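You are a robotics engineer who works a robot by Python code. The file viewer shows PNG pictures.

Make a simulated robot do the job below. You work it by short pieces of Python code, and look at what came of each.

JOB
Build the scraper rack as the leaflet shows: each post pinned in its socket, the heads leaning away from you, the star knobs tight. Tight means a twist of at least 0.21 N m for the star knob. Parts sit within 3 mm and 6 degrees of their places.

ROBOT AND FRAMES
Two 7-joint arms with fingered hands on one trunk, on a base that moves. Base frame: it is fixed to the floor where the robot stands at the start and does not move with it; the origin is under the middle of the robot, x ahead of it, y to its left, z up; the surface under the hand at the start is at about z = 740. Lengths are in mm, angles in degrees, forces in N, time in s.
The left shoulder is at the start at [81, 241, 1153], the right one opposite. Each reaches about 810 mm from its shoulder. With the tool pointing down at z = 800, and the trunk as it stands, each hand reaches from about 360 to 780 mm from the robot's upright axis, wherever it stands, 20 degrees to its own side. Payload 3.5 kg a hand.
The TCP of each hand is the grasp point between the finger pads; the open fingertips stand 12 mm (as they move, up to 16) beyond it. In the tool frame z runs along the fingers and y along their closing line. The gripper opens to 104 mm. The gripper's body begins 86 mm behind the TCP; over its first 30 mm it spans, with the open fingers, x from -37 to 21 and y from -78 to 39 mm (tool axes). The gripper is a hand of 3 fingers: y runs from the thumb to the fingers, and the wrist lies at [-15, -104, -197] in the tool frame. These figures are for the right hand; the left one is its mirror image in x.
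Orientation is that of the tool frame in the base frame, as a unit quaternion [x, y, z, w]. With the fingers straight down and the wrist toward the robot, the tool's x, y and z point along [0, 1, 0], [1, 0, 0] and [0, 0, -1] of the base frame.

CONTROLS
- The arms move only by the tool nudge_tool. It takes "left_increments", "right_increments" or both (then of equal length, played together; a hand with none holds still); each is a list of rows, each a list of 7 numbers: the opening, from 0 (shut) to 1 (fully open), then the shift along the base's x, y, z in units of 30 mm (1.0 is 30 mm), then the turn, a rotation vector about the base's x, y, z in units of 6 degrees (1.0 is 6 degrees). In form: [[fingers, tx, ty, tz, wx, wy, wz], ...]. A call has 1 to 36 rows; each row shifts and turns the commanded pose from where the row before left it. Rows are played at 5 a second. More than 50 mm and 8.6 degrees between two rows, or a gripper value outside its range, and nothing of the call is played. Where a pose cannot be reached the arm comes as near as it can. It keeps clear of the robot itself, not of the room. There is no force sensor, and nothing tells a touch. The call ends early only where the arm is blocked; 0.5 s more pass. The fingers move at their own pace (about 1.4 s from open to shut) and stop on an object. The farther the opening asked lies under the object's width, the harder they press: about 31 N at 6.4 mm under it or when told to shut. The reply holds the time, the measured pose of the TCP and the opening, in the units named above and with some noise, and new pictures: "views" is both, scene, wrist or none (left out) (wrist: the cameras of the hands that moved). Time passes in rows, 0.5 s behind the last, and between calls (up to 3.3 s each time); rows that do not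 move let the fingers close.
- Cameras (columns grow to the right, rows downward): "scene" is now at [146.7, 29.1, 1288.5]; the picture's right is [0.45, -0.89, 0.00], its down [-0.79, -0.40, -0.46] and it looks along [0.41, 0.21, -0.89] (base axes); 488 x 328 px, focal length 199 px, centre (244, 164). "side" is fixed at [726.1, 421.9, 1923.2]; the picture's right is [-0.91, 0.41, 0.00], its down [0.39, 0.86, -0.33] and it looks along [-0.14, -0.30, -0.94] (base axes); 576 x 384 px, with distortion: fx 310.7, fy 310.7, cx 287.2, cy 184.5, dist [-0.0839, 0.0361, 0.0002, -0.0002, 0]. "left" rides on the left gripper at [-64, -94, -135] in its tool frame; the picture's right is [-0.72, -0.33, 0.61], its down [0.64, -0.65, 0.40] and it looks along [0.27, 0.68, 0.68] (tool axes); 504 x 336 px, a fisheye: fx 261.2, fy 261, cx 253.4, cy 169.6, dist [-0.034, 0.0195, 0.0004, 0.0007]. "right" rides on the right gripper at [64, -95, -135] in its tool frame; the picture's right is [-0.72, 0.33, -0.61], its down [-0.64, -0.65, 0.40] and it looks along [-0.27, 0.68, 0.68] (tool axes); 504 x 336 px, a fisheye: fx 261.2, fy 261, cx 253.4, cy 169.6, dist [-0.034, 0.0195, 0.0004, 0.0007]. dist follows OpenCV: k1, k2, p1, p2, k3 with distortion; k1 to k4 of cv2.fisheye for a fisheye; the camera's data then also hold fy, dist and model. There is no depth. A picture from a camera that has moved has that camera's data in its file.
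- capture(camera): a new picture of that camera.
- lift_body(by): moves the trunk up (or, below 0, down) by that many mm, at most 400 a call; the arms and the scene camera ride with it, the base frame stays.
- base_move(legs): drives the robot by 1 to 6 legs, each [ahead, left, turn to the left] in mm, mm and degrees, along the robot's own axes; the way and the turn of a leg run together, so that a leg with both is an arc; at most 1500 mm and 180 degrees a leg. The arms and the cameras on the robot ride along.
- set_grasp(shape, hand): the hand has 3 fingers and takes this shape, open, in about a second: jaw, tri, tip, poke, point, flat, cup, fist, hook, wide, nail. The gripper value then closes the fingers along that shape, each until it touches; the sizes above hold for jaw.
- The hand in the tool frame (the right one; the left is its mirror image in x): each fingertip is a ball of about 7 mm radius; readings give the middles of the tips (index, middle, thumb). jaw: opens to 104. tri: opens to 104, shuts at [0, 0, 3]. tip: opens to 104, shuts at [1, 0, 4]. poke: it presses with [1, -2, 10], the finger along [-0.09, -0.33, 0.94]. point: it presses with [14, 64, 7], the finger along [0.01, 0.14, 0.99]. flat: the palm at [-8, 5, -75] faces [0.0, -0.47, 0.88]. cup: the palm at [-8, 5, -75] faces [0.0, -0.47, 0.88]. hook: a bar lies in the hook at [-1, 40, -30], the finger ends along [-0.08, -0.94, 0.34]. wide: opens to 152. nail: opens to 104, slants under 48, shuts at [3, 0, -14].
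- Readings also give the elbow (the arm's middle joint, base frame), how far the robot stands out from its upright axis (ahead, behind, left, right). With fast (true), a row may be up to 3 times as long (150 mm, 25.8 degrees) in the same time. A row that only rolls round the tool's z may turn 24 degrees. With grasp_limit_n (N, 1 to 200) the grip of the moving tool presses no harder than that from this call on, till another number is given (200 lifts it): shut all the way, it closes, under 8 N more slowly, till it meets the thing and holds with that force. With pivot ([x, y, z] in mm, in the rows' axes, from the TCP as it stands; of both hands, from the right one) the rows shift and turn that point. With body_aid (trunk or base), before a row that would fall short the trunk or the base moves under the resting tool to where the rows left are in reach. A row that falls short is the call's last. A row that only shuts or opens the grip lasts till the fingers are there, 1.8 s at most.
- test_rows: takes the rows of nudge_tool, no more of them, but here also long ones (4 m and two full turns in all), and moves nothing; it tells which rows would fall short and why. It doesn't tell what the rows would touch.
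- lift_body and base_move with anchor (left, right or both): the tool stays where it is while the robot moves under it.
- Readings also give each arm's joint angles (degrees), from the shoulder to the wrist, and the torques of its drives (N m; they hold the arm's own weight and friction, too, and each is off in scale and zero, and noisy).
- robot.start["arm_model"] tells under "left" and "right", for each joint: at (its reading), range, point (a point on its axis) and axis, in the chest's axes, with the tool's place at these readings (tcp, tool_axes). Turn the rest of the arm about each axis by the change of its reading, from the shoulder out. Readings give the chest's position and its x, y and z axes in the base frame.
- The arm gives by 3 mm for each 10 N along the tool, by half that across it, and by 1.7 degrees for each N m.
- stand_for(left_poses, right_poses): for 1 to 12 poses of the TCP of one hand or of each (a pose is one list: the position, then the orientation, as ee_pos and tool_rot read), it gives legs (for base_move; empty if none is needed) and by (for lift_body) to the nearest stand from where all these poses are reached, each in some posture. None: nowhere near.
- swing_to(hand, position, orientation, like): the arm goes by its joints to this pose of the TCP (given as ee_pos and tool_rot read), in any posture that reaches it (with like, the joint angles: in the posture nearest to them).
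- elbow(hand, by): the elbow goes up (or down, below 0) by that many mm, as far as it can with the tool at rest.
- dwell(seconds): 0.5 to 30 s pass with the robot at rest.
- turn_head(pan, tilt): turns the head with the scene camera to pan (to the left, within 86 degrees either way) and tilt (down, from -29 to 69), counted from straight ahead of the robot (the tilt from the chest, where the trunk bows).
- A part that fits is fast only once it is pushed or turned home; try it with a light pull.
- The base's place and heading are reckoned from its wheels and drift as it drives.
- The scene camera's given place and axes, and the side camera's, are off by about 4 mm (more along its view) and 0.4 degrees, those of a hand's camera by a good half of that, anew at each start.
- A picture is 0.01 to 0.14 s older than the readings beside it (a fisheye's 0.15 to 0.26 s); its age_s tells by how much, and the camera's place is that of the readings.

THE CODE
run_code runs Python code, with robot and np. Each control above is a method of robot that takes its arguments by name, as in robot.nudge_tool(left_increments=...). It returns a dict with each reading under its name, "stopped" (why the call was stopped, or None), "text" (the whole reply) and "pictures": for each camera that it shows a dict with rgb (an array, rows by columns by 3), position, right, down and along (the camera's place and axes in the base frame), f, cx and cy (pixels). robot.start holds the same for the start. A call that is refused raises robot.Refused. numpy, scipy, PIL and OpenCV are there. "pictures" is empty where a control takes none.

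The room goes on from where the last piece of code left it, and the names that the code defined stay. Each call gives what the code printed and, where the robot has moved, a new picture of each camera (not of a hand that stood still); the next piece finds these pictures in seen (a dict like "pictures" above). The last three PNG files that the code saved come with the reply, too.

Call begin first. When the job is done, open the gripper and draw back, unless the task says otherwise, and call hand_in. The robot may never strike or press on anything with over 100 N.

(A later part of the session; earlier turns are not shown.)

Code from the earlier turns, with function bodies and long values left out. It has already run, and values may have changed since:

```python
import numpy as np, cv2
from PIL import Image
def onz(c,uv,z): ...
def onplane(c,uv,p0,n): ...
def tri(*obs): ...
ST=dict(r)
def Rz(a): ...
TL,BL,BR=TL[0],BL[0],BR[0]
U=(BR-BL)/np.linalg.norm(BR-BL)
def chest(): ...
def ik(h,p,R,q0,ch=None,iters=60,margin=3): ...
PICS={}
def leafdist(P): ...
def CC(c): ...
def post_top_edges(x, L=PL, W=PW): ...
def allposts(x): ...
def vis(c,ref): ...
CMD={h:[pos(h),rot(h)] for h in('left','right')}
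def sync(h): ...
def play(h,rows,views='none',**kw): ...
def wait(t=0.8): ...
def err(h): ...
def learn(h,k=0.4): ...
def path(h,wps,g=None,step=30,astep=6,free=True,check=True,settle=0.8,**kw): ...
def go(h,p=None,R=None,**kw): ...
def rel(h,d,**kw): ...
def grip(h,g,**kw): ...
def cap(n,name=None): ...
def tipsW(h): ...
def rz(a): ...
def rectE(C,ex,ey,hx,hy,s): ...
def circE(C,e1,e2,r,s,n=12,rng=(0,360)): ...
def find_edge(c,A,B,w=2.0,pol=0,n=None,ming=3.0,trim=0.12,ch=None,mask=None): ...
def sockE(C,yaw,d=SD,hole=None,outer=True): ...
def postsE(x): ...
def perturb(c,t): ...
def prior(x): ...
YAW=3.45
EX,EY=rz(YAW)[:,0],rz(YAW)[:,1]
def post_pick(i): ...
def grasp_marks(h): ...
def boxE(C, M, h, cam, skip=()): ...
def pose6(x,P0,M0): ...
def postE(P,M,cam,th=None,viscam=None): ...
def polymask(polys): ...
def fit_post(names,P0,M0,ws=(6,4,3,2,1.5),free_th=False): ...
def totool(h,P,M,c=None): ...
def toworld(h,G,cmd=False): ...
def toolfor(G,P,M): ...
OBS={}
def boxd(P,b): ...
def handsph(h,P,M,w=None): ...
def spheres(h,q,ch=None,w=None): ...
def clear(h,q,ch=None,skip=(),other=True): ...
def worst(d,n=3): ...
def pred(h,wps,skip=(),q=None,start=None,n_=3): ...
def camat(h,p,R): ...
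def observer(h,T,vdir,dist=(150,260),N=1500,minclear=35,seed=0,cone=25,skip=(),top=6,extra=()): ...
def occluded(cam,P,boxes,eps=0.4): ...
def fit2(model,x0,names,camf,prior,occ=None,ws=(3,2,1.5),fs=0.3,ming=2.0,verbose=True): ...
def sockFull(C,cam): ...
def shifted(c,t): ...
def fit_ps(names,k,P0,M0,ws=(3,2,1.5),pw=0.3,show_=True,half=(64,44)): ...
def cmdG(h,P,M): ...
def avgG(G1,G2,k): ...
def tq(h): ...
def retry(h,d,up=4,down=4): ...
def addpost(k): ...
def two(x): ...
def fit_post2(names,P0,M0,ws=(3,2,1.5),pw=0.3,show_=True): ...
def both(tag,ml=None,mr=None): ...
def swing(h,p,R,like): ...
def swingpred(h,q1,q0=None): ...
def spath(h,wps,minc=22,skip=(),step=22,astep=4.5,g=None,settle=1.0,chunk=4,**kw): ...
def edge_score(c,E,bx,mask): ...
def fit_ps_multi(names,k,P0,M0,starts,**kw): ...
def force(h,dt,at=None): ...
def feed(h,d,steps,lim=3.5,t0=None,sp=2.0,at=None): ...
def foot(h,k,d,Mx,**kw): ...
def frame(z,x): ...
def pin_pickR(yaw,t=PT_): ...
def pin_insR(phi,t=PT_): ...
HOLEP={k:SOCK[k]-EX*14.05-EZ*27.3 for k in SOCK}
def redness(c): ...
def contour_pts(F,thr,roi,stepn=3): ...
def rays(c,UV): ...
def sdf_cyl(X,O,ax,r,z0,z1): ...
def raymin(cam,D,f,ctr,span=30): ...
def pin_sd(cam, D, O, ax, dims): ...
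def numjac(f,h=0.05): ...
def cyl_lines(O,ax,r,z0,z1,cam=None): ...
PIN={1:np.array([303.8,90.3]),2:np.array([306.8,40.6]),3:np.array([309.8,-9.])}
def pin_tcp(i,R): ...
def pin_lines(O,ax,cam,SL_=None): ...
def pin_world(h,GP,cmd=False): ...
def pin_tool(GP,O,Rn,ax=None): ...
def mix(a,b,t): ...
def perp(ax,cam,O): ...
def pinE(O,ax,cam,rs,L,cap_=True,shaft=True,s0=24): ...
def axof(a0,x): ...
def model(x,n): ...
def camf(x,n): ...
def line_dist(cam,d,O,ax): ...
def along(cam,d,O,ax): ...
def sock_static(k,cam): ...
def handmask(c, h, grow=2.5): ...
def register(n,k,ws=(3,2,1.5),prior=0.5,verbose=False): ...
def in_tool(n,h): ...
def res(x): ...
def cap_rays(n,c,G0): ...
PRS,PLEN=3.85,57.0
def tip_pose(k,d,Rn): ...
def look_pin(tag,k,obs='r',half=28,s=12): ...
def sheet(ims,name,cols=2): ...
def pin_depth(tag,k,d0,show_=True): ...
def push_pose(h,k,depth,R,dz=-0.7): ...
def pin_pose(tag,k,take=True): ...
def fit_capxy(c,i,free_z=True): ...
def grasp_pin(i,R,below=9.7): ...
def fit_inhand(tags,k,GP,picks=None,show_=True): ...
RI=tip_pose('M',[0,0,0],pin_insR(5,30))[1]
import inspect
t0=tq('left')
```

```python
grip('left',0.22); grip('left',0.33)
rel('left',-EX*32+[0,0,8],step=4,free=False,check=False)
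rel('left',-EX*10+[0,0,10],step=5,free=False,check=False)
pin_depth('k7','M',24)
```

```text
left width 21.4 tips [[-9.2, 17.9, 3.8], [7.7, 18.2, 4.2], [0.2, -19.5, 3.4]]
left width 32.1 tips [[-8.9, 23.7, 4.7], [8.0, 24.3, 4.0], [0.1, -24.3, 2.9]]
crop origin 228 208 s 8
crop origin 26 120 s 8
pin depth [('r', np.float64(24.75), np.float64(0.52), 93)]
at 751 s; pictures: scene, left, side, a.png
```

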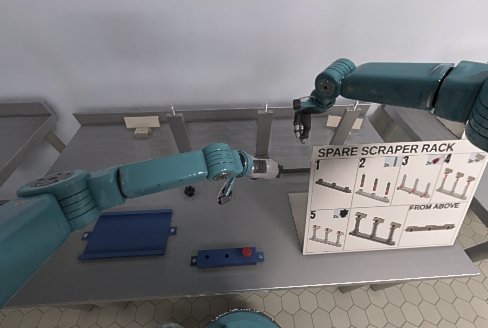

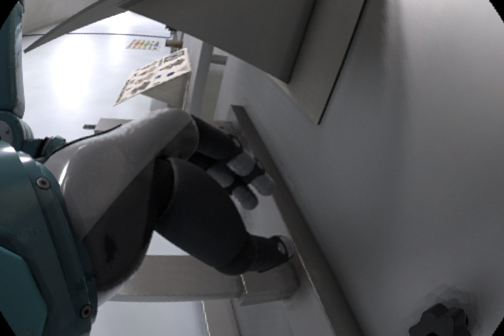

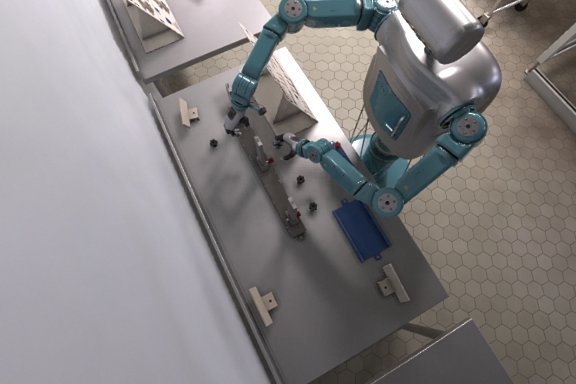

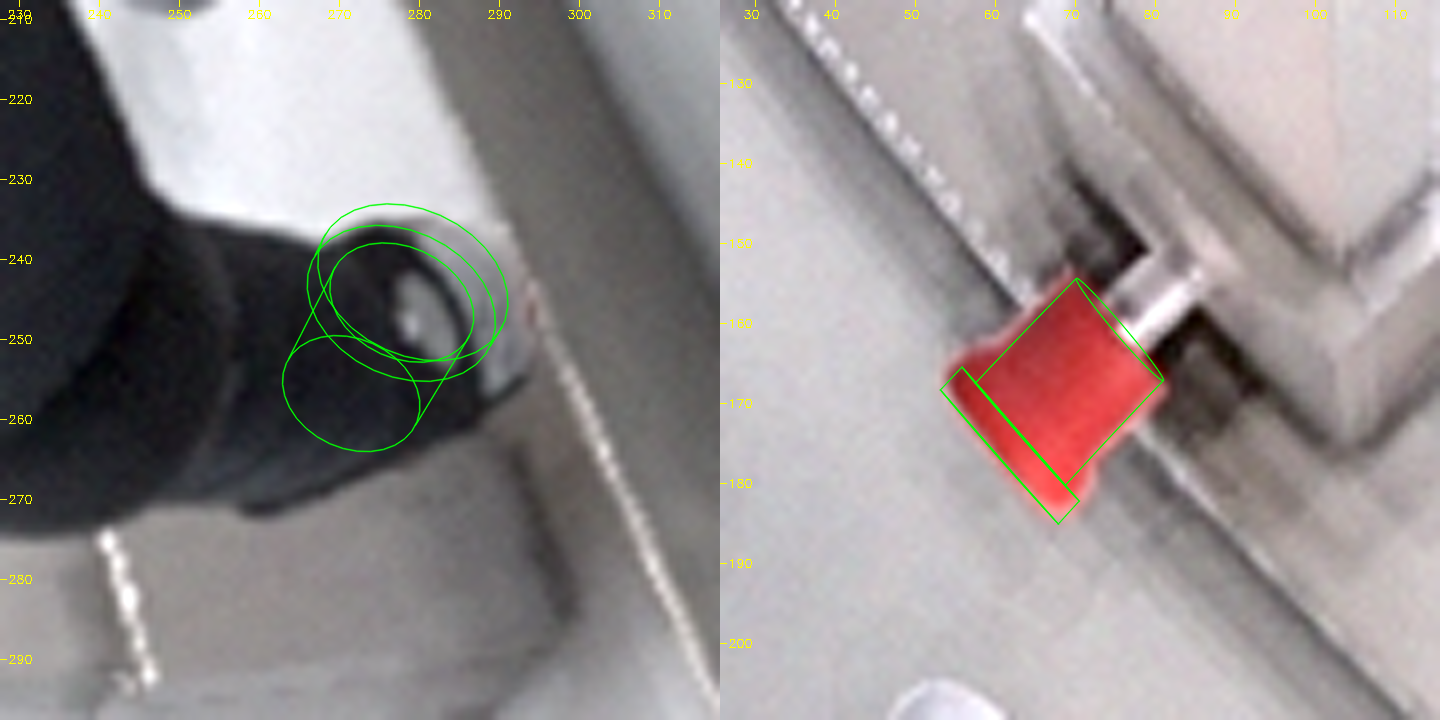

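```python
grip('left',0.06,grasp_limit_n=200)
p,R=push_pose('left','M',8,RI,dz=-1.5); go('left',p,R,step=4,free=False,check=False)
p,R=push_pose('left','M',18,RI,dz=-1.5); go('left',p,R,step=3,free=False,check=False)
t0=tq('left'); print(tipsW('left')-HOLEP['M'])
s=feed('left',EX,[4,3,3,3,2,2,2,2,2],t0=t0,lim=7,sp=1.5); wait(0.5); pin_depth('k8','M',36)
```

```text
left width 7.1 tips [[-8.9, 10.5, 4.3], [8.7, 9.7, 4.7], [-0.2, -10.8, 2.7]]
[[-61.2  -3.3  -9.8]
 [-46.3  -1.6  -0.7]
 [-55.   18.5  -5.6]]
4 F [-0.4  0.5  0.3] [-0.04, 0.05, 0.03] [0.3 0.9 0.7]
7 F [-0.5  0.6  0.6] [0.02, 0.02, 0.01] [1.6 2.1 0.5]
10 F [ 0.2 -0.5 -0.7] [0.0, 0.0, -0.01] [-0.4  1.9 -0.7]
13 F [ 0.  -0.3 -0.7] [-0.01, 0.07, 0.01] [-0.2  2.   0.3]
  path err [1.7 3.  0.5] [0. 0. 0.]
15 F [ 0.3 -0.2 -0.5] [0.03, 0.04, 0.02] [1.7 3.  0.5]
17 F [-0.2 -0.9 -0.9] [-0.07, 0.02, 0.0] [1.2 2.  0.6]
19 F [-2.2 -1.  -0.9] [-0.31, 0.03, -0.06] [-0.7 -0.2  1.1]
  path err [-3.4  0.8  1.1] [-0.1 -0.2 -0.4]
21 F [-4.3 -0.5  0.9] [-0.5, -0.07, -0.13] [-3.4  0.8  1.1]
  path err [-4.9  0.6  0.8] [-0.2 -0.1 -0.4]
23 F [-7.1 -0.7 -0.1] [-0.88, 0.14, -0.22] [-4.9  0.6  0.8]
load
crop origin 202 189 s 8
crop origin 38 108 s 8
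pin depth [('r', np.float64(39.75), np.float64(0.71), 79)]
at 769 s; pictures: scene, left, side, a.png
```

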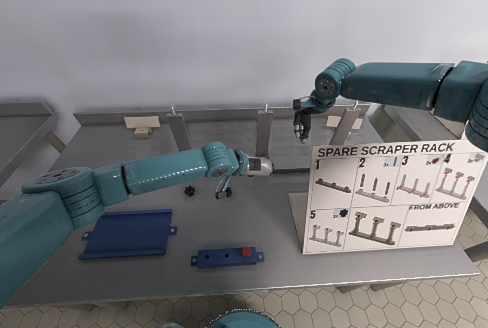

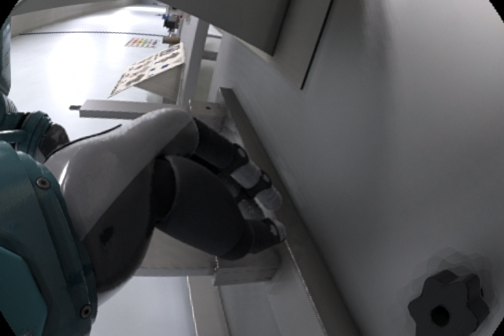

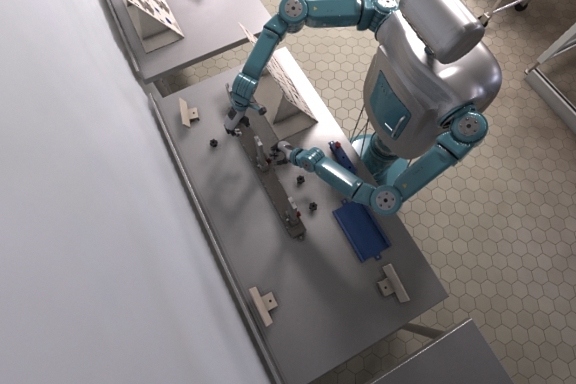

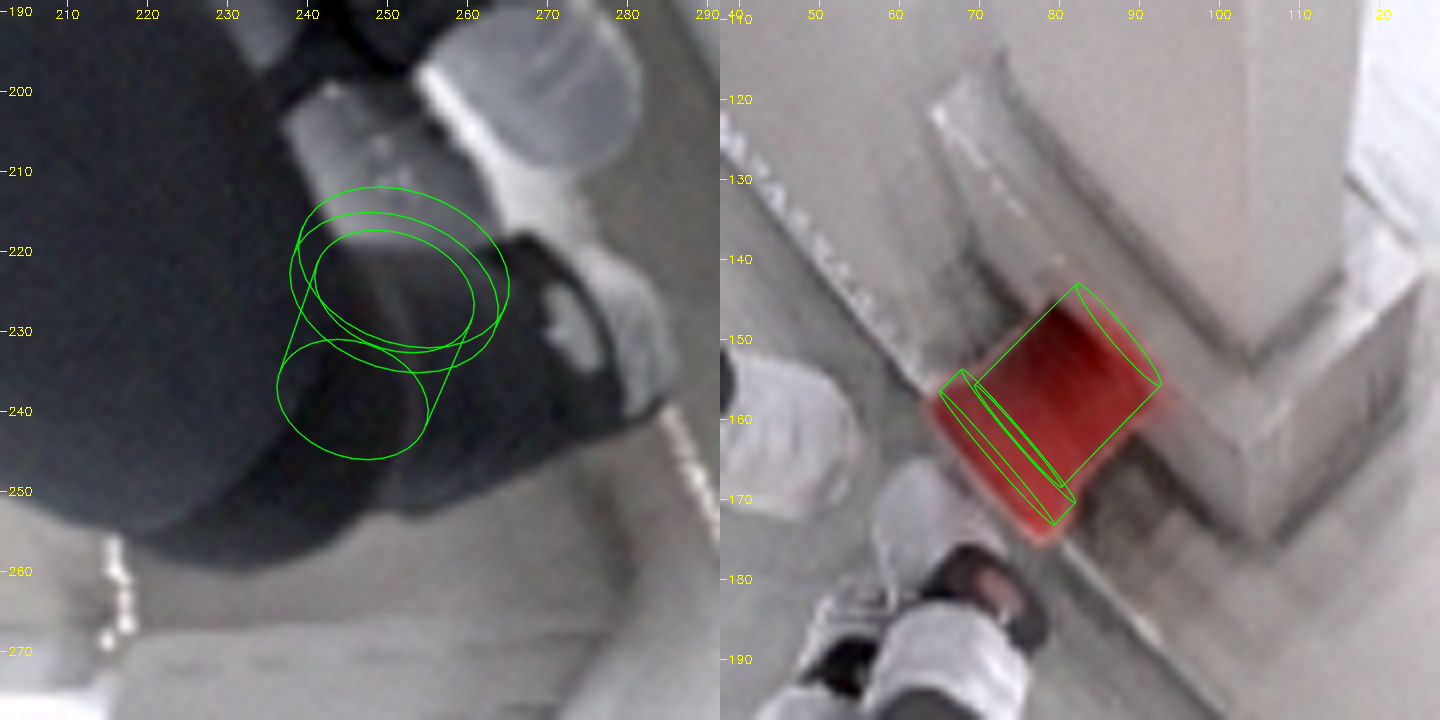

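```python
s=feed('left',EX,[2,2,1.5],t0=t0,lim=12,sp=1.5)
rel('left',-EX*22,step=3,free=False,check=False)
rel('left',-EX*25+[0,0,35],step=6,free=False,check=False); wait(0.5)
pin_pose('k9','M')
```

```text
path err [-5.8  0.8  1.4] [-0.2  0.3 -0.4]
2 F [-11.7  -0.2   1.2] [-1.36, 0.23, -0.36] [-5.8  0.8  1.4]
  path err [-7.5  0.7  1.8] [-0.2  0.3 -0.4]
4 F [-16.9   2.2   3.6] [-1.8, 0.46, -0.5] [-7.5  0.7  1.8]
load
M cap offset [ 0.6 -1.2 -3.5] head base [ 0.6 -0.7 -3.1] tilt deg [1.3 1. ] [-1.1  0.2] [45, 97]
crop origin 244 224 s 12
crop origin 50 130 s 12
at 778 s; pictures: scene, left, side, a.png
```

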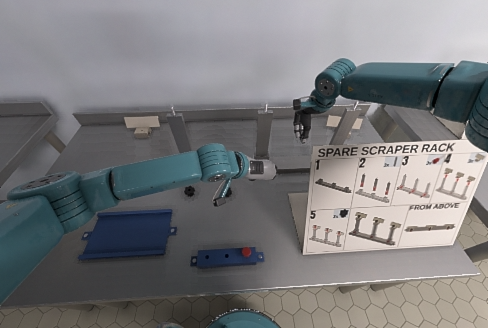

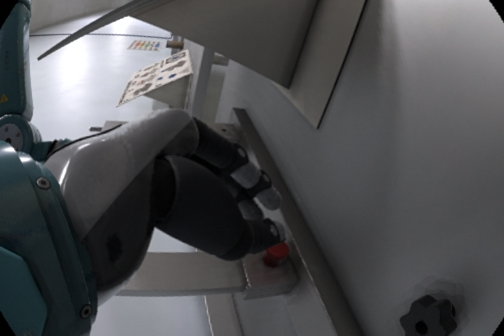

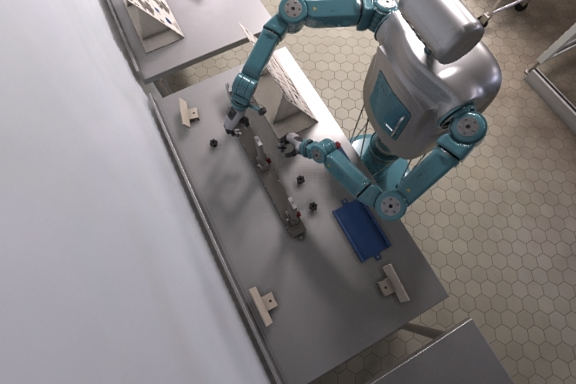

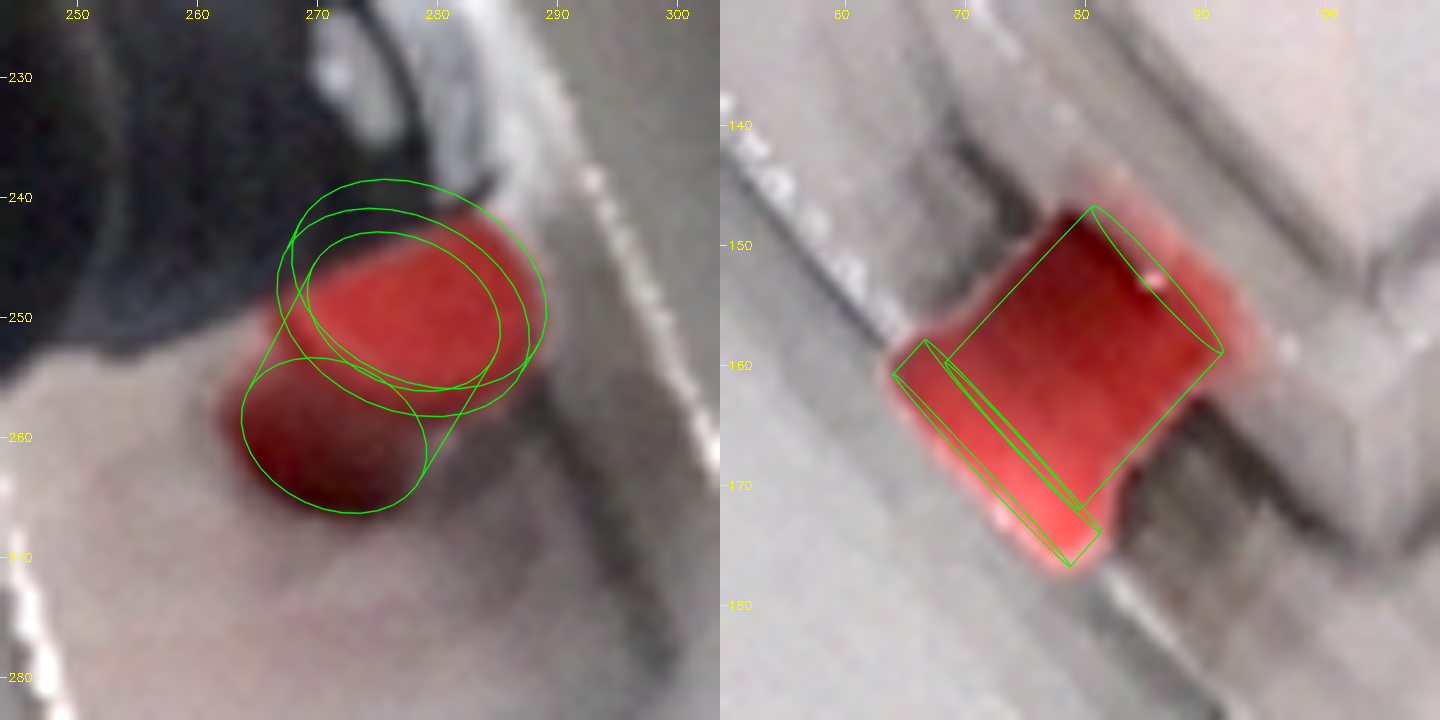

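```python
print({k:np.round(np.array(v,dtype=object)[0] if False else v[0],0).tolist() for k,v in OBS.items()})
print([k for k in ST.keys()])
```

```text
{'rail': [618.0, -61.0, 753.0], 'sockL': [604.0, 184.0, 791.0], 'sockM': [618.0, -61.0, 791.0], 'sockR': [633.0, -307.0, 791.0], 'cradle': [375.0, 335.0, 749.0], 'pins': [307.0, 41.0, 768.0], 'kA': [508.0, 172.0, 754.0], 'kB': [505.0, 55.0, 754.0], 'kC': [765.0, -240.0, 754.0], 'hFL': [810.0, 422.0, 775.0], 'hNL': [385.0, 555.0, 775.0], 'hR': [812.0, -410.0, 775.0], 'back': [895.0, 0.0, 770.0], 'wall': [1030.0, 0.0, 1000.0], 'postL': [604.0, 184.0, 891.0], 'postR': [633.0, -307.0, 891.0], 'postM': [618.0, -61.0, 891.0], 'pinL': [579.0, 183.0, 789.0]}
['stopped', 'text', 'time_s', 'left_ee_pos', 'left_tool_rot', 'left_gripper_width', 'left_shape', 'left_fingertips', 'left_joint angles', 'left_joint torques', 'left_elbow', 'right_ee_pos', 'right_tool_rot', 'right_gripper_width', 'right_shape', 'right_fingertips', 'right_joint angles', 'right_joint torques', 'right_elbow', 'trunk travel left (down, up)', 'robot x, y, heading', 'stands out', 'chest position', 'chest axes', 'head pan, tilt', 'pictures', "right joints allow a turn about the tool's z of", 'right hand out of reach, approached as far as the arm can', 'taken', "left joints allow a turn about the tool's z of", 'left hand out of reach, approached as far as the arm can']
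at 778 s; pictures: none, as the robot has not moved
```

```python
print(chest(), ST['robot x, y, heading'], ST['stands out'], ST['trunk travel left (down, up)'])
OBS['pinM']=(OBS['pinL'][0]+HOLEP['M']-HOLEP['L'],)+tuple(OBS['pinL'][1:])
p,R=CMD['right']; print(pred('right',[(p+[0,0,230],R)]))
spath('right',[(p+[0,0,230],R)],minc=15)
def chat(dx,dy,dth,dz=0):
    cp,cR=chest(); x,y,th=ST['robot x, y, heading']; Rr=Rz(dth-th).as_matrix()
    return Rr@(cp-[x,y,0])+[dx,dy,dz],Rr@cR
res=[]
for dy,dth in ((-200,0),(-250,0),(-300,0),(-350,0),(-200,-20),(-100,-30)):
  for phi in (20,35,50):
    for t in (15,25,35):
        ch=chat(0,dy,dth); Rn=pin_insR(phi,t); cl=[]; q=np.array(ST['left_joint angles']); E=0
        for d in ([-15,0,60],[-15,0,0],[25,0,0]):
            p,R=tip_pose('R',d,Rn); q,e=ik('left',p,R,q,ch); E=max(E,e); cl.append(clear('left',q,ch,skip=('sockR','rail'),other=False))
        W={k:min(c[k] for c in cl) for k in cl[0]}
        if E<1: res.append((min(W.values()),dy,dth,phi,t,worst(W),q.round()))
res.sort(key=lambda a:-a[0])
for r in res[:25]: print(r)
```

```text
(array([  62.3,   -0.6, 1158.1]), array([[ 1. ,  0. ,  0.2],
       [ 0. ,  1. ,  0. ],
       [-0.2,  0. ,  1. ]])) [0.7, 0.5, -0.0] [707.0, 240.0, 383.0, 422.0] [-252.0, 502.0]
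({'postR': 50, 'postM': 50, 'leaf': 92}, 0, [125, 23, -106, 57, -77, 78, -155])
  path err [-1.  -1.7 -3.8] [0.3 0.1 0. ]
right clear {'postR': 69, 'postM': 86, 'leaf': 124} q [124.2, 23.3, -105.4, 57.0, -78.0, 78.1, -154.6]
(-43, -200, 0, 50, 15, {'leaf': -43, 'table': 0, 'postR': 14}, array([ 62.,   9., -92.,  51.,  39.,  33.,  -1.]))
(-43, -200, 0, 50, 25, {'leaf': -43, 'table': 0, 'postR': 14}, array([ 62.,   9., -92.,  51.,  39.,  34.,  -1.]))
(-43, -200, 0, 50, 35, {'leaf': -43, 'table': 0, 'postR': 14}, array([ 62.,   9., -92.,  50.,  39.,  34.,  -1.]))
(-43, -250, 0, 50, 15, {'leaf': -43, 'table': 0, 'postR': 14}, array([ 64.,  17., -96.,  57.,  42.,  36.,  -2.]))
(-43, -250, 0, 50, 25, {'leaf': -43, 'table': 0, 'postR': 14}, array([ 64.,  17., -96.,  57.,  42.,  37.,  -2.]))
(-43, -250, 0, 50, 35, {'leaf': -43, 'table': 0, 'postR': 14}, array([ 63.,  17., -96.,  56.,  42.,  37.,  -1.]))
(-43, -300, 0, 50, 15, {'leaf': -43, 'table': 0, 'postR': 14}, array([  66.,   23., -101.,   60.,   44.,   41.,   -1.]))
(-43, -300, 0, 50, 25, {'leaf': -43, 'table': 0, 'postR': 14}, array([  66.,   23., -100.,   60.,   44.,   41.,   -1.]))
(-43, -300, 0, 50, 35, {'leaf': -43, 'table': 0, 'postR': 14}, array([  66.,   23., -100.,   60.,   44.,   41.,   -0.]))
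(-43, -350, 0, 50, 15, {'leaf': -43, 'table': 0, 'postR': 14}, array([  69.,   29., -106.,   61.,   46.,   46.,    1.]))
(-43, -350, 0, 50, 25, {'leaf': -43, 'table': 0, 'postR': 14}, array([  68.,   29., -106.,   61.,   46.,   47.,    1.]))
(-43, -350, 0, 50, 35, {'leaf': -43, 'table': 0, 'postR': 14}, array([  68.,   29., -106.,   61.,   46.,   47.,    1.]))
(-43, -200, -20, 50, 15, {'leaf': -43, 'table': 0, 'postR': 14}, array([ 33.,  33., -50.,  80.,  12.,  20.,   4.]))
(-43, -200, -20, 50, 25, {'leaf': -43, 'table': 0, 'postR': 14}, array([ 33.,  33., -50.,  79.,  12.,  20.,   4.]))
(-43, -200, -20, 50, 35, {'leaf': -43, 'table': 0, 'postR': 14}, array([ 33.,  33., -50.,  79.,  12.,  21.,   4.]))
(-43, -100, -30, 50, 15, {'leaf': -43, 'table': 0, 'postR': 14}, array([ 25.,  24., -34.,  80.,  -4.,  13.,  10.]))
(-43, -100, -30, 50, 25, {'leaf': -43, 'table': 0, 'postR': 14}, array([ 25.,  24., -34.,  80.,  -4.,  13.,  10.]))
(-43, -100, -30, 50, 35, {'leaf': -43, 'table': 0, 'pins': 14}, array([ 25.,  24., -34.,  80.,  -4.,  14.,  10.]))
(-45, -200, 0, 35, 15, {'leaf': -45, 'postR': 14, 'table': 35}, array([ 69.,  12., -96.,  63.,  46.,  13.,  -9.]))
(-45, -200, 0, 35, 25, {'leaf': -45, 'postR': 14, 'table': 34}, array([ 69.,  12., -96.,  63.,  46.,  13.,  -9.]))
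(-45, -200, 0, 35, 35, {'leaf': -45, 'postR': 14, 'table': 33}, array([ 69.,  12., -96.,  63.,  46.,  14.,  -9.]))
(-45, -250, 0, 35, 15, {'leaf': -45, 'postR': 14, 'table': 35}, array([  71.,   20., -101.,   69.,   50.,   17.,  -10.]))
(-45, -250, 0, 35, 25, {'leaf': -45, 'postR': 14, 'table': 34}, array([  71.,   20., -100.,   69.,   49.,   17.,  -10.]))
(-45, -250, 0, 35, 35, {'leaf': -45, 'postR': 14, 'table': 33}, array([  71.,   20., -100.,   69.,   49.,   17.,  -10.]))
(-45, -300, 0, 35, 15, {'leaf': -45, 'postR': 14, 'table': 35}, array([  75.,   26., -107.,   72.,   52.,   22.,   -9.]))
at 783 s; pictures: scene, right, side
```

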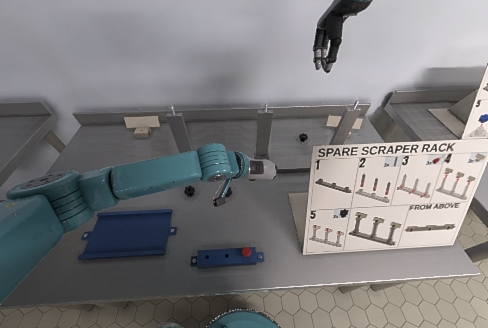

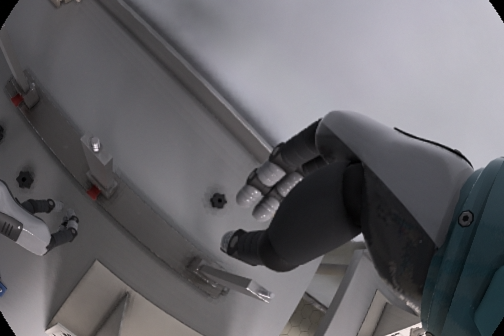

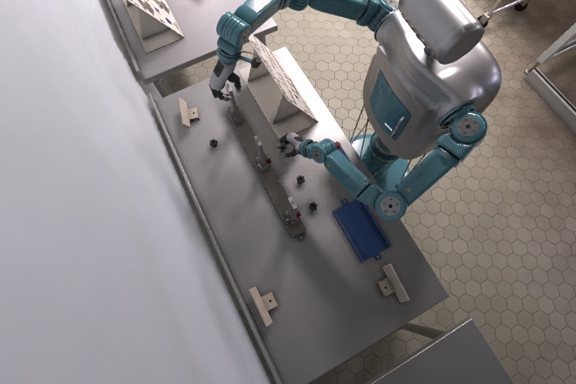

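```python
b=cap('right','lf1'); a=PICS['k9l']; s_=cap('side','lfs')
def big(c,box,s=4,gam=0.7):
    x0,y0,x1,y1=box; im=c['rgb'][y0:y1,x0:x1].astype(np.float32); im=(np.clip(im/np.percentile(im,99.5),0,1)**gam*255).astype(np.uint8)
    im=cv2.resize(im,None,fx=s,fy=s,interpolation=cv2.INTER_CUBIC)
    for t in range((x0//20+1)*20,x1,20): X=int((t-x0+.5)*s); cv2.line(im,(X,0),(X,8),(255,255,0),1); cv2.putText(im,str(t),(X-12,20),0,0.4,(255,255,0),1)
    for t in range((y0//20+1)*20,y1,20): Y=int((t-y0+.5)*s); cv2.line(im,(0,Y),(8,Y),(255,255,0),1); cv2.putText(im,str(t),(10,Y+4),0,0.4,(255,255,0),1)
    return im
Image.fromarray(big(b,(0,200,280,336),6)).save('a.png'); Image.fromarray(big(a,(0,0,504,200),3)).save('b.png'); Image.fromarray(big(s_,(220,10,340,160),7)).save('c.png')
```

```text
at 783 s; pictures: a.png, b.png, c.png
```

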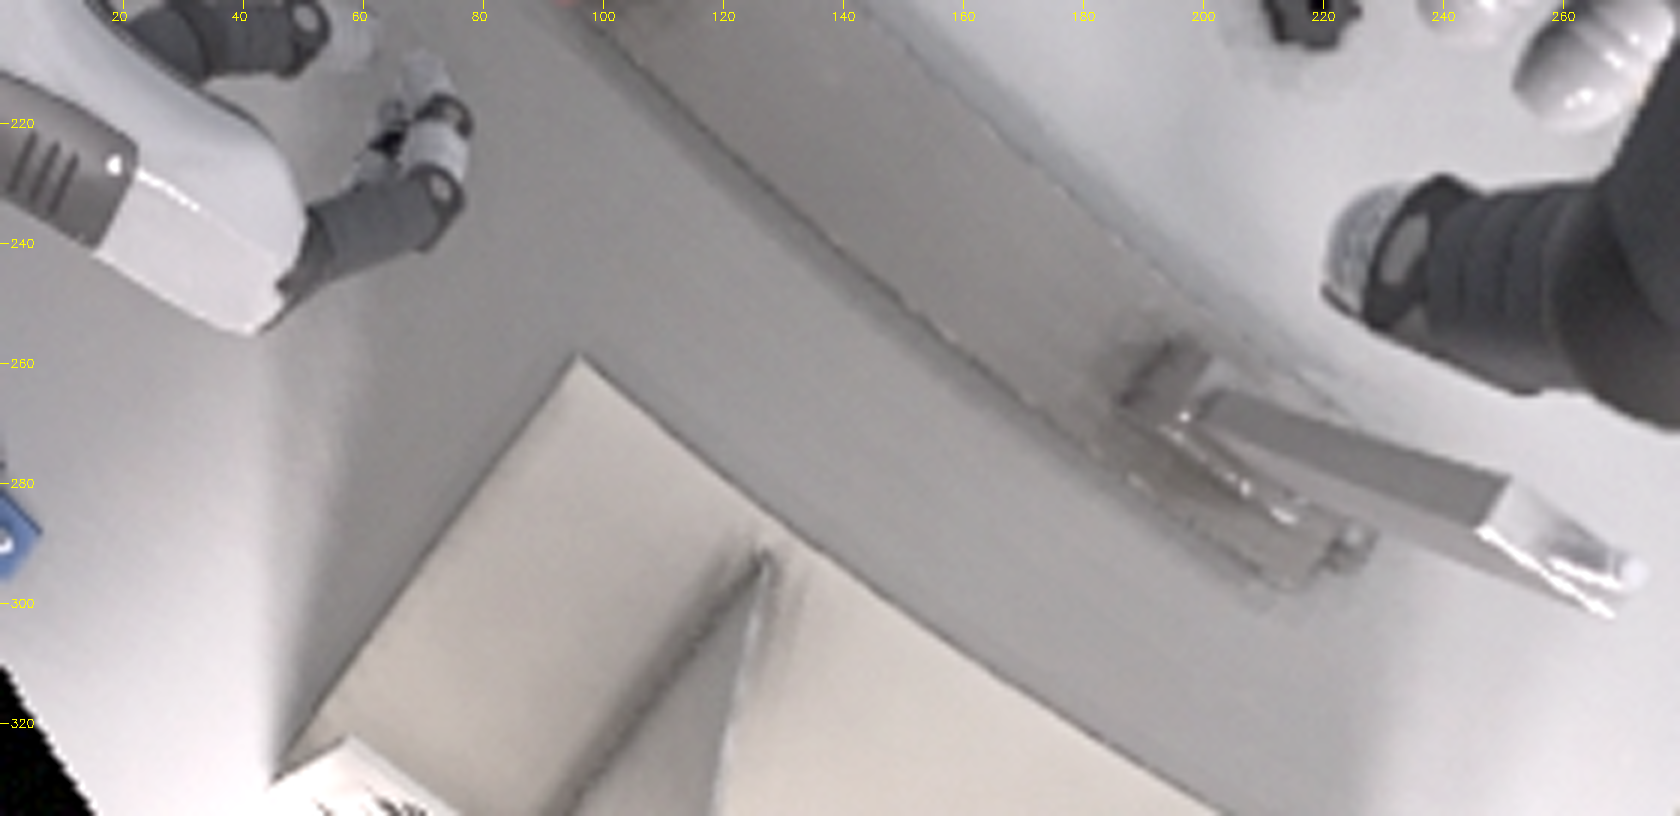

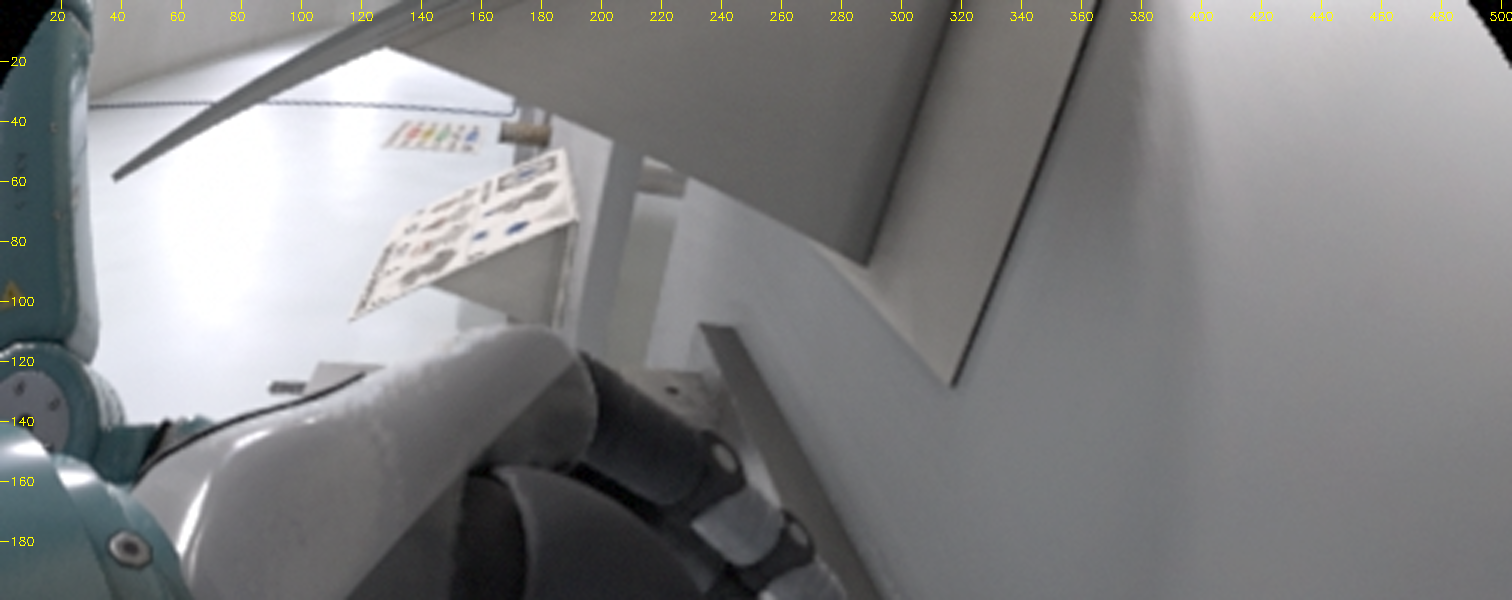

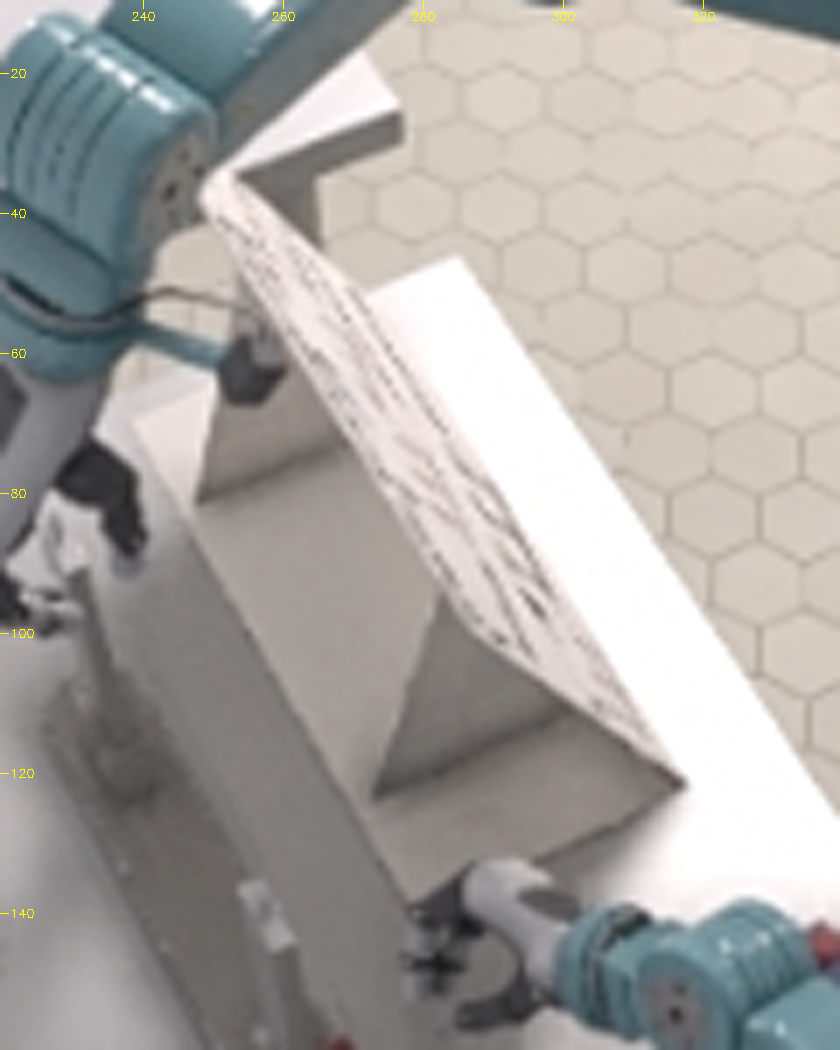

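```python
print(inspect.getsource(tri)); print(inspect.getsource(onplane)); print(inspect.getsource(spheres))
cb=CC(b); ca=CC(a)
f=lambda X,Y,x0,y0,s:(x0+X/s-.5,y0+Y/s-.5)
print('corner',onz(cb,f(580,355,0,200,6),742),onz(ca,f(953,386,0,0,3),742),onz(s_,f(408,905,220,10,7),742))
print('strut foot',onz(cb,f(765,552,0,200,6),742),onz(ca,f(866,266,0,0,3),742),onz(s_,f(372,800,220,10,7),742))
print('strut2 foot',onz(s_,f(198,500,220,10,7),742),'far corner',onz(s_,f(130,425,220,10,7),742))
print(tri([cb,ca],[f(580,355,0,200,6),f(953,386,0,0,3)]),tri([cb,ca],[f(765,552,0,200,6),f(866,266,0,0,3)]))
print('TL',tri([cb,ca],[f(350,737,0,200,6),f(113,180,0,0,3)]),TL,BL,U)
```

```text
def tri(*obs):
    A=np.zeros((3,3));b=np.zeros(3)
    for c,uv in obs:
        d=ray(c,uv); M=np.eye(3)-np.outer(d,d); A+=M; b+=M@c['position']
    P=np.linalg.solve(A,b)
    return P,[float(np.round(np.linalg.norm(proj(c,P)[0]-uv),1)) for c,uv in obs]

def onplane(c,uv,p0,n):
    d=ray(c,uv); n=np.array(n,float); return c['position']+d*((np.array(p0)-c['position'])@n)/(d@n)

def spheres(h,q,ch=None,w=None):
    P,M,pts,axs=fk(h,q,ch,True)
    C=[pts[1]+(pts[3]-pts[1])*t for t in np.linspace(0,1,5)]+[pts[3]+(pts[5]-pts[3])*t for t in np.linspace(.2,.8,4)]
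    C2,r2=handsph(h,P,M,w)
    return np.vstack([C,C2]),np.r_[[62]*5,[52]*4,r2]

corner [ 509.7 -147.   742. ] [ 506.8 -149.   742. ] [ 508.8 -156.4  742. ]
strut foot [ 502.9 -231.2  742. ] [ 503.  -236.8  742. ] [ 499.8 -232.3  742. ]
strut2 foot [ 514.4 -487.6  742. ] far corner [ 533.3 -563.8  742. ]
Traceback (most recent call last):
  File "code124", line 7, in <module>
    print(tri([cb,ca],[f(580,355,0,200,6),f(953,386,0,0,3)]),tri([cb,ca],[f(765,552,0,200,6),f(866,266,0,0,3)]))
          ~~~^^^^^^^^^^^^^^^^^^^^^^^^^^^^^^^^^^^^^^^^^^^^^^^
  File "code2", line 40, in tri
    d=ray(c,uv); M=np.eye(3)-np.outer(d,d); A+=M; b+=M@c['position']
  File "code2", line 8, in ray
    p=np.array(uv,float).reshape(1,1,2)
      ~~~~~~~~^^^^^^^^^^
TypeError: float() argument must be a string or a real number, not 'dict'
at 783 s; pictures: none, as the robot has not moved
```

```python
print('TL',tri((cb,f(350,737,0,200,6)),(ca,f(113,180,0,0,3))),TL,BL,U)
F1=np.array([503,-234,742.]); print('apex',onplane(ca,f(385,47,0,0,3),F1,U), (F1-BL)@U)
Xh_=np.cross([0,0,1],U); Xh_/=np.linalg.norm(Xh_); Xh_*=np.sign(Xh_[0])
ap=onplane(ca,f(385,47,0,0,3),F1,U); print((ap-BL)@Xh_,ap[2]-740,(TL-BL)@Xh_,TL[2]-740,(F1-BL)@Xh_,(np.array([508,-149,742])-BL)@Xh_,(np.array([508,-149,742])-BL)@U,(TL-BL)@U)
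```

```text
TL (array([ 467.5, -152.2, 1003.8]), [0.0, 0.1]) [ 469.8 -152.2 1005.8] [ 321.6 -162.7  741.2] [ 0.1 -1.   0. ]
apex [ 444.6 -237.2  943. ] 81.93622465707055
118.37493278753395 203.03660561670063 148.56162856150965 265.8298426327325 176.85489135680228 186.9051903544174 -2.615413080870127 -1.3529915551700031
at 783 s; pictures: none, as the robot has not moved
```

```python
leafdist_old=leafdist
def _segd(Q,A,B):
    A=np.array(A,float);B=np.array(B,float); t=np.clip((Q-A)@(B-A)/((B-A)@(B-A)),0,1); return np.linalg.norm(Q-A-t[:,None]*(B-A),axis=1)
def leafdist(P):
    P=np.atleast_2d(P); Xh=np.cross([0,0,1],U); Xh/=np.linalg.norm(Xh); Xh*=np.sign(Xh[0])
    Q=np.c_[(P-BL)@Xh,P[:,2]-740]; b=(P-BL)@U; db=np.maximum(0,np.maximum(-2-b,b-422))
    d=np.hypot(np.minimum(_segd(Q,(0,0),(149,266)),_segd(Q,(0,2),(187,2))),db)-1.5
    V=[(0,0),(118,205),(179,0)]; e=np.min([_segd(Q,V[i],V[(i+1)%3]) for i in range(3)],axis=0)
    ins=np.all([((V[(i+1)%3][0]-V[i][0])*(Q[:,1]-V[i][1])-(V[(i+1)%3][1]-V[i][1])*(Q[:,0]-V[i][0]))<=0 for i in range(3)],axis=0); e[ins]=0
    for b0 in (82,338): d=np.minimum(d,np.hypot(e,np.maximum(0,np.abs(b-b0)-3)))
    return d
def hclear(h,p,R,skip=(),w=None):
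    C,rr=handsph(h,p,R.as_matrix(),w); l=leafdist(C)-rr; d=dict(table=int((C[:,2]-rr-740).min())); d['leaf%d'%np.argmin(l)]=int(l.min())
    for k,b in OBS.items():
        if k not in skip: x=boxd(C,b)-rr; d[k+str(np.argmin(x))]=int(x.min())
    return d
def pinpose_nom(h,k,depth,phi,t):
    R=pin_insR(phi,t)
    if h=='right':
        tt=np.radians(t); f_=np.radians(phi); R=Rz(YAW)*frame([np.sin(tt),np.cos(tt)*np.sin(f_),-np.cos(tt)*np.cos(f_)],[-1,0,0])
    return HOLEP[k]+EX*(depth-PLEN+9.7)-R.apply([0,0,3.7]),R
for h in ('left','right'):
  for t in (0,8,16,24,32):
    for phi in (0,15,30,40):
        W=[hclear(h,*pinpose_nom(h,'R',d,phi,t),skip=('sockR','rail'),w=13) for d in (-8,24)]
        print(h,t,phi,worst(W[0],2),worst(W[1],2))
```

```text
left 0 0 {'leaf4': 19, 'postR2': 19} {'postR2': -8, 'table': 34}
left 0 15 {'postR3': 25, 'leaf4': 30} {'postR3': -6, 'postM0': 22}
left 0 30 {'postM0': 6, 'postR3': 28} {'postM0': -14, 'postR3': 0}
left 0 40 {'postM0': -1, 'sockM0': 20} {'postM0': -29, 'postR6': 5}
left 8 0 {'leaf4': 0, 'table': 34} {'postR2': 5, 'leaf4': 28}
left 8 15 {'leaf4': 17, 'table': 37} {'postR3': 5, 'postM0': 32}
left 8 30 {'postM0': 30, 'table': 34} {'postM0': 3, 'postR3': 10}
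left 8 40 {'postM0': 25, 'table': 31} {'postM0': -5, 'postR8': 12}
left 16 0 {'leaf4': -14, 'table': 35} {'leaf4': 9, 'postR8': 12}
left 16 15 {'leaf0': 10, 'table': 37} {'postR8': 12, 'leaf4': 19}
left 16 30 {'leaf2': 27, 'table': 34} {'postR8': 12, 'postM0': 28}
left 16 40 {'leaf2': 25, 'table': 31} {'postR8': 12, 'postM0': 21}
left 24 0 {'leaf0': -25, 'table': 35} {'leaf4': -7, 'postR8': 12}
left 24 15 {'leaf0': -9, 'table': 37} {'leaf4': 8, 'postR8': 12}
left 24 30 {'leaf2': 10, 'table': 34} {'postR8': 12, 'leaf4': 22}
left 24 40 {'leaf2': 9, 'table': 31} {'postR8': 12, 'leaf4': 27}
left 32 0 {'leaf0': -42, 'table': 35} {'leaf0': -14, 'postR8': 13}
left 32 15 {'leaf0': -26, 'table': 37} {'leaf0': 1, 'postR8': 13}
left 32 30 {'leaf2': -5, 'table': 33} {'postR8': 13, 'leaf4': 14}
left 32 40 {'leaf2': -7, 'table': 25} {'postR8': 13, 'leaf4': 16}
right 0 0 {'postR2': 19, 'leaf4': 28} {'postR2': -8, 'table': 34}
right 0 15 {'postR3': 25, 'leaf4': 30} {'postR3': -6, 'table': 37}
right 0 30 {'leaf4': 6, 'postR3': 28} {'postR3': 0, 'leaf4': 33}
right 0 40 {'leaf4': -5, 'table': 31} {'postR6': 5, 'leaf4': 23}
right 8 0 {'leaf4': 17, 'table': 34} {'postR2': 5, 'table': 34}
right 8 15 {'leaf4': 23, 'table': 37} {'postR3': 5, 'table': 37}
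right 8 30 {'leaf4': 0, 'table': 34} {'postR3': 10, 'leaf4': 17}
right 8 40 {'leaf4': -9, 'table': 31} {'leaf4': 6, 'postR8': 12}
right 16 0 {'leaf0': -5, 'table': 35} {'postR8': 12, 'leaf0': 24}
right 16 15 {'leaf0': 10, 'table': 37} {'postR8': 12, 'leaf4': 30}
right 16 30 {'leaf4': 6, 'table': 34} {'leaf4': 9, 'postR8': 12}
right 16 40 {'leaf4': 0, 'table': 31} {'leaf4': 0, 'postR8': 12}
right 24 0 {'leaf0': -25, 'table': 35} {'leaf0': 2, 'postR8': 12}
right 24 15 {'leaf0': -9, 'table': 37} {'postR8': 12, 'leaf0': 18}
right 24 30 {'leaf0': -18, 'table': 34} {'leaf0': 11, 'postR8': 12}
right 24 40 {'leaf0': -19, 'table': 31} {'leaf0': 6, 'postR8': 12}
right 32 0 {'leaf0': -42, 'table': 35} {'leaf0': -14, 'postR8': 13}
right 32 15 {'leaf0': -26, 'table': 37} {'leaf0': 1, 'postR8': 13}
right 32 30 {'leaf0': -46, 'table': 33} {'leaf0': -16, 'postR8': 13}
right 32 40 {'leaf0': -36, 'table': 25} {'leaf0': -20, 'postR8': 13}
at 783 s; pictures: none, as the robot has not moved
```

```python
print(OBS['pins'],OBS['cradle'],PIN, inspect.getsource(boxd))
res=[]
for dx,dy,dth in ((0,0,0),(0,-100,0),(0,-150,0),(0,-200,0),(0,-250,0),(0,-300,0),(0,-200,-15),(0,-100,-20),(0,0,-20),(0,0,-35)):
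  for dz in (0,-80):
    ch=chat(dx,dy,dth,dz); out=[]
    for t,phi in ((14,30),(20,33),(25,33)):
        cl=[]; q=np.array(ST['left_joint angles']); E=0
        for d in (-8,24):
            p,R=pinpose_nom('left','R',d,phi,t); q,e=ik('left',p,R,q,ch); E=max(E,e); cl.append(clear('left',q,ch,skip=('sockR','rail','postR'),other=False))
        W={k:min(c[k] for c in cl) for k in cl[0]}; out.append((t,round(E),worst(W,2)))
    print(dx,dy,dth,dz,out,q.round())
```

```text
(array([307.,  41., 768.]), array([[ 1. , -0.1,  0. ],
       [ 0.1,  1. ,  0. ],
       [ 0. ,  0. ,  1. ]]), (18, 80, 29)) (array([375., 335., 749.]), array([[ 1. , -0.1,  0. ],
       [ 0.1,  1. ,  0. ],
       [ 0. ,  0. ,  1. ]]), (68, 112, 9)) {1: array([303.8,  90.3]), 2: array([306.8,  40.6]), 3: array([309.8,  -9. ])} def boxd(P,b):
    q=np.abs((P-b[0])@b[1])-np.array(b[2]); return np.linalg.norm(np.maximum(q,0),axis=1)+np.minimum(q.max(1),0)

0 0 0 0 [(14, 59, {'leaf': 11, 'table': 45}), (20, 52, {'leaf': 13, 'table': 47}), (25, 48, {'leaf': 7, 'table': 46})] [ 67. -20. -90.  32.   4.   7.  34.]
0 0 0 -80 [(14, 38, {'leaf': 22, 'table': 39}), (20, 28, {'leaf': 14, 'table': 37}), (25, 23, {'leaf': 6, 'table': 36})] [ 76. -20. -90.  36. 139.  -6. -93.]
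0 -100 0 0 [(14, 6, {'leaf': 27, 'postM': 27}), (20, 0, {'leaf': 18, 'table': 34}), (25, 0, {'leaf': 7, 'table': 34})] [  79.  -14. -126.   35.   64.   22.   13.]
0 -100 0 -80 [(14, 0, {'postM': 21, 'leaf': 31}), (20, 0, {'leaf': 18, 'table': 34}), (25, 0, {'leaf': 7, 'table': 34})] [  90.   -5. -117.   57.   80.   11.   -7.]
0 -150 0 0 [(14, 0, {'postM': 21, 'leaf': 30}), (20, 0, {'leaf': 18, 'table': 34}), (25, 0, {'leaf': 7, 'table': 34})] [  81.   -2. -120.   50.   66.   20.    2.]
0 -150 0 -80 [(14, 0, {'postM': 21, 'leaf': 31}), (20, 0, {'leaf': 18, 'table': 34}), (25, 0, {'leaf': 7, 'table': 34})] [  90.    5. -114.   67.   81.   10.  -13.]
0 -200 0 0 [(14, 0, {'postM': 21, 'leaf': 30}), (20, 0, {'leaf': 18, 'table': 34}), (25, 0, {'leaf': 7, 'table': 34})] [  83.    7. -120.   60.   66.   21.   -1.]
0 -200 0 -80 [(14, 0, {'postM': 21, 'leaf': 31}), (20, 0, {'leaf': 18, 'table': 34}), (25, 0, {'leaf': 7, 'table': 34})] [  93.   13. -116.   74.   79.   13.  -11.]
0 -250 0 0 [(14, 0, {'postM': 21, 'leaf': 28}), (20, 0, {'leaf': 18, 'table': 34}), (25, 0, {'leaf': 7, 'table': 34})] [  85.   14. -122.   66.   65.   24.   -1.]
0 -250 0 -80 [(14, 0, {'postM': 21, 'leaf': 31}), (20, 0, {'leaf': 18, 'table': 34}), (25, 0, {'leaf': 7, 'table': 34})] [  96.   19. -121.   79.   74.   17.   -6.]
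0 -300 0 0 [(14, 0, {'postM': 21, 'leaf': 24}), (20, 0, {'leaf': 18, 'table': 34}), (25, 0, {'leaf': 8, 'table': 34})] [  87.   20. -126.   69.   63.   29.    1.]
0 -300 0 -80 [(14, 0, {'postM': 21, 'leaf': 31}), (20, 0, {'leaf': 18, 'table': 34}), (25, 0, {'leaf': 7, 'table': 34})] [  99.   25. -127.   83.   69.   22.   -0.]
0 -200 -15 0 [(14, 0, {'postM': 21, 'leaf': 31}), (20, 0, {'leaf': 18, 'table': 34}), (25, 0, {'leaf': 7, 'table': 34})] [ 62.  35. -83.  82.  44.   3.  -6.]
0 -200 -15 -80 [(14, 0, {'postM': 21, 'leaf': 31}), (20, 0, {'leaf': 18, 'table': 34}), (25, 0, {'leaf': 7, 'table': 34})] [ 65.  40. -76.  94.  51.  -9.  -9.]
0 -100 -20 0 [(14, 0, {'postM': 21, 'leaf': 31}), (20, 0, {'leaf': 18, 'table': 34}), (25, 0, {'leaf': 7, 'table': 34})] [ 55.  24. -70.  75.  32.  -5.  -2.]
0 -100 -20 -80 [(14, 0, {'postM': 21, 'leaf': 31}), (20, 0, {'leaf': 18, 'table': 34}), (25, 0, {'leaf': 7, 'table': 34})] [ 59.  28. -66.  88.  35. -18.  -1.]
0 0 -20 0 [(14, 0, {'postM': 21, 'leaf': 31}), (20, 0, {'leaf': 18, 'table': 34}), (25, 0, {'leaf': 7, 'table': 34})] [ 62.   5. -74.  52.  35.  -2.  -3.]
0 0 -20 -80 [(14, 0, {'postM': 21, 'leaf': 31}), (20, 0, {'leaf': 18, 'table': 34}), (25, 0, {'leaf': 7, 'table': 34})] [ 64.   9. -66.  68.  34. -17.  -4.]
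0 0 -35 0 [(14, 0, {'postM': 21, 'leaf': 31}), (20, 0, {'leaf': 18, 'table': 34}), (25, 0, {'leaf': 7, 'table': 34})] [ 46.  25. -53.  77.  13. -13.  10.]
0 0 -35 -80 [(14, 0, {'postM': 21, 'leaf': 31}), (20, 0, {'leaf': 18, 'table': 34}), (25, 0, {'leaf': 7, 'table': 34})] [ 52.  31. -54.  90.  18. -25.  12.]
at 783 s; pictures: none, as the robot has not moved
```

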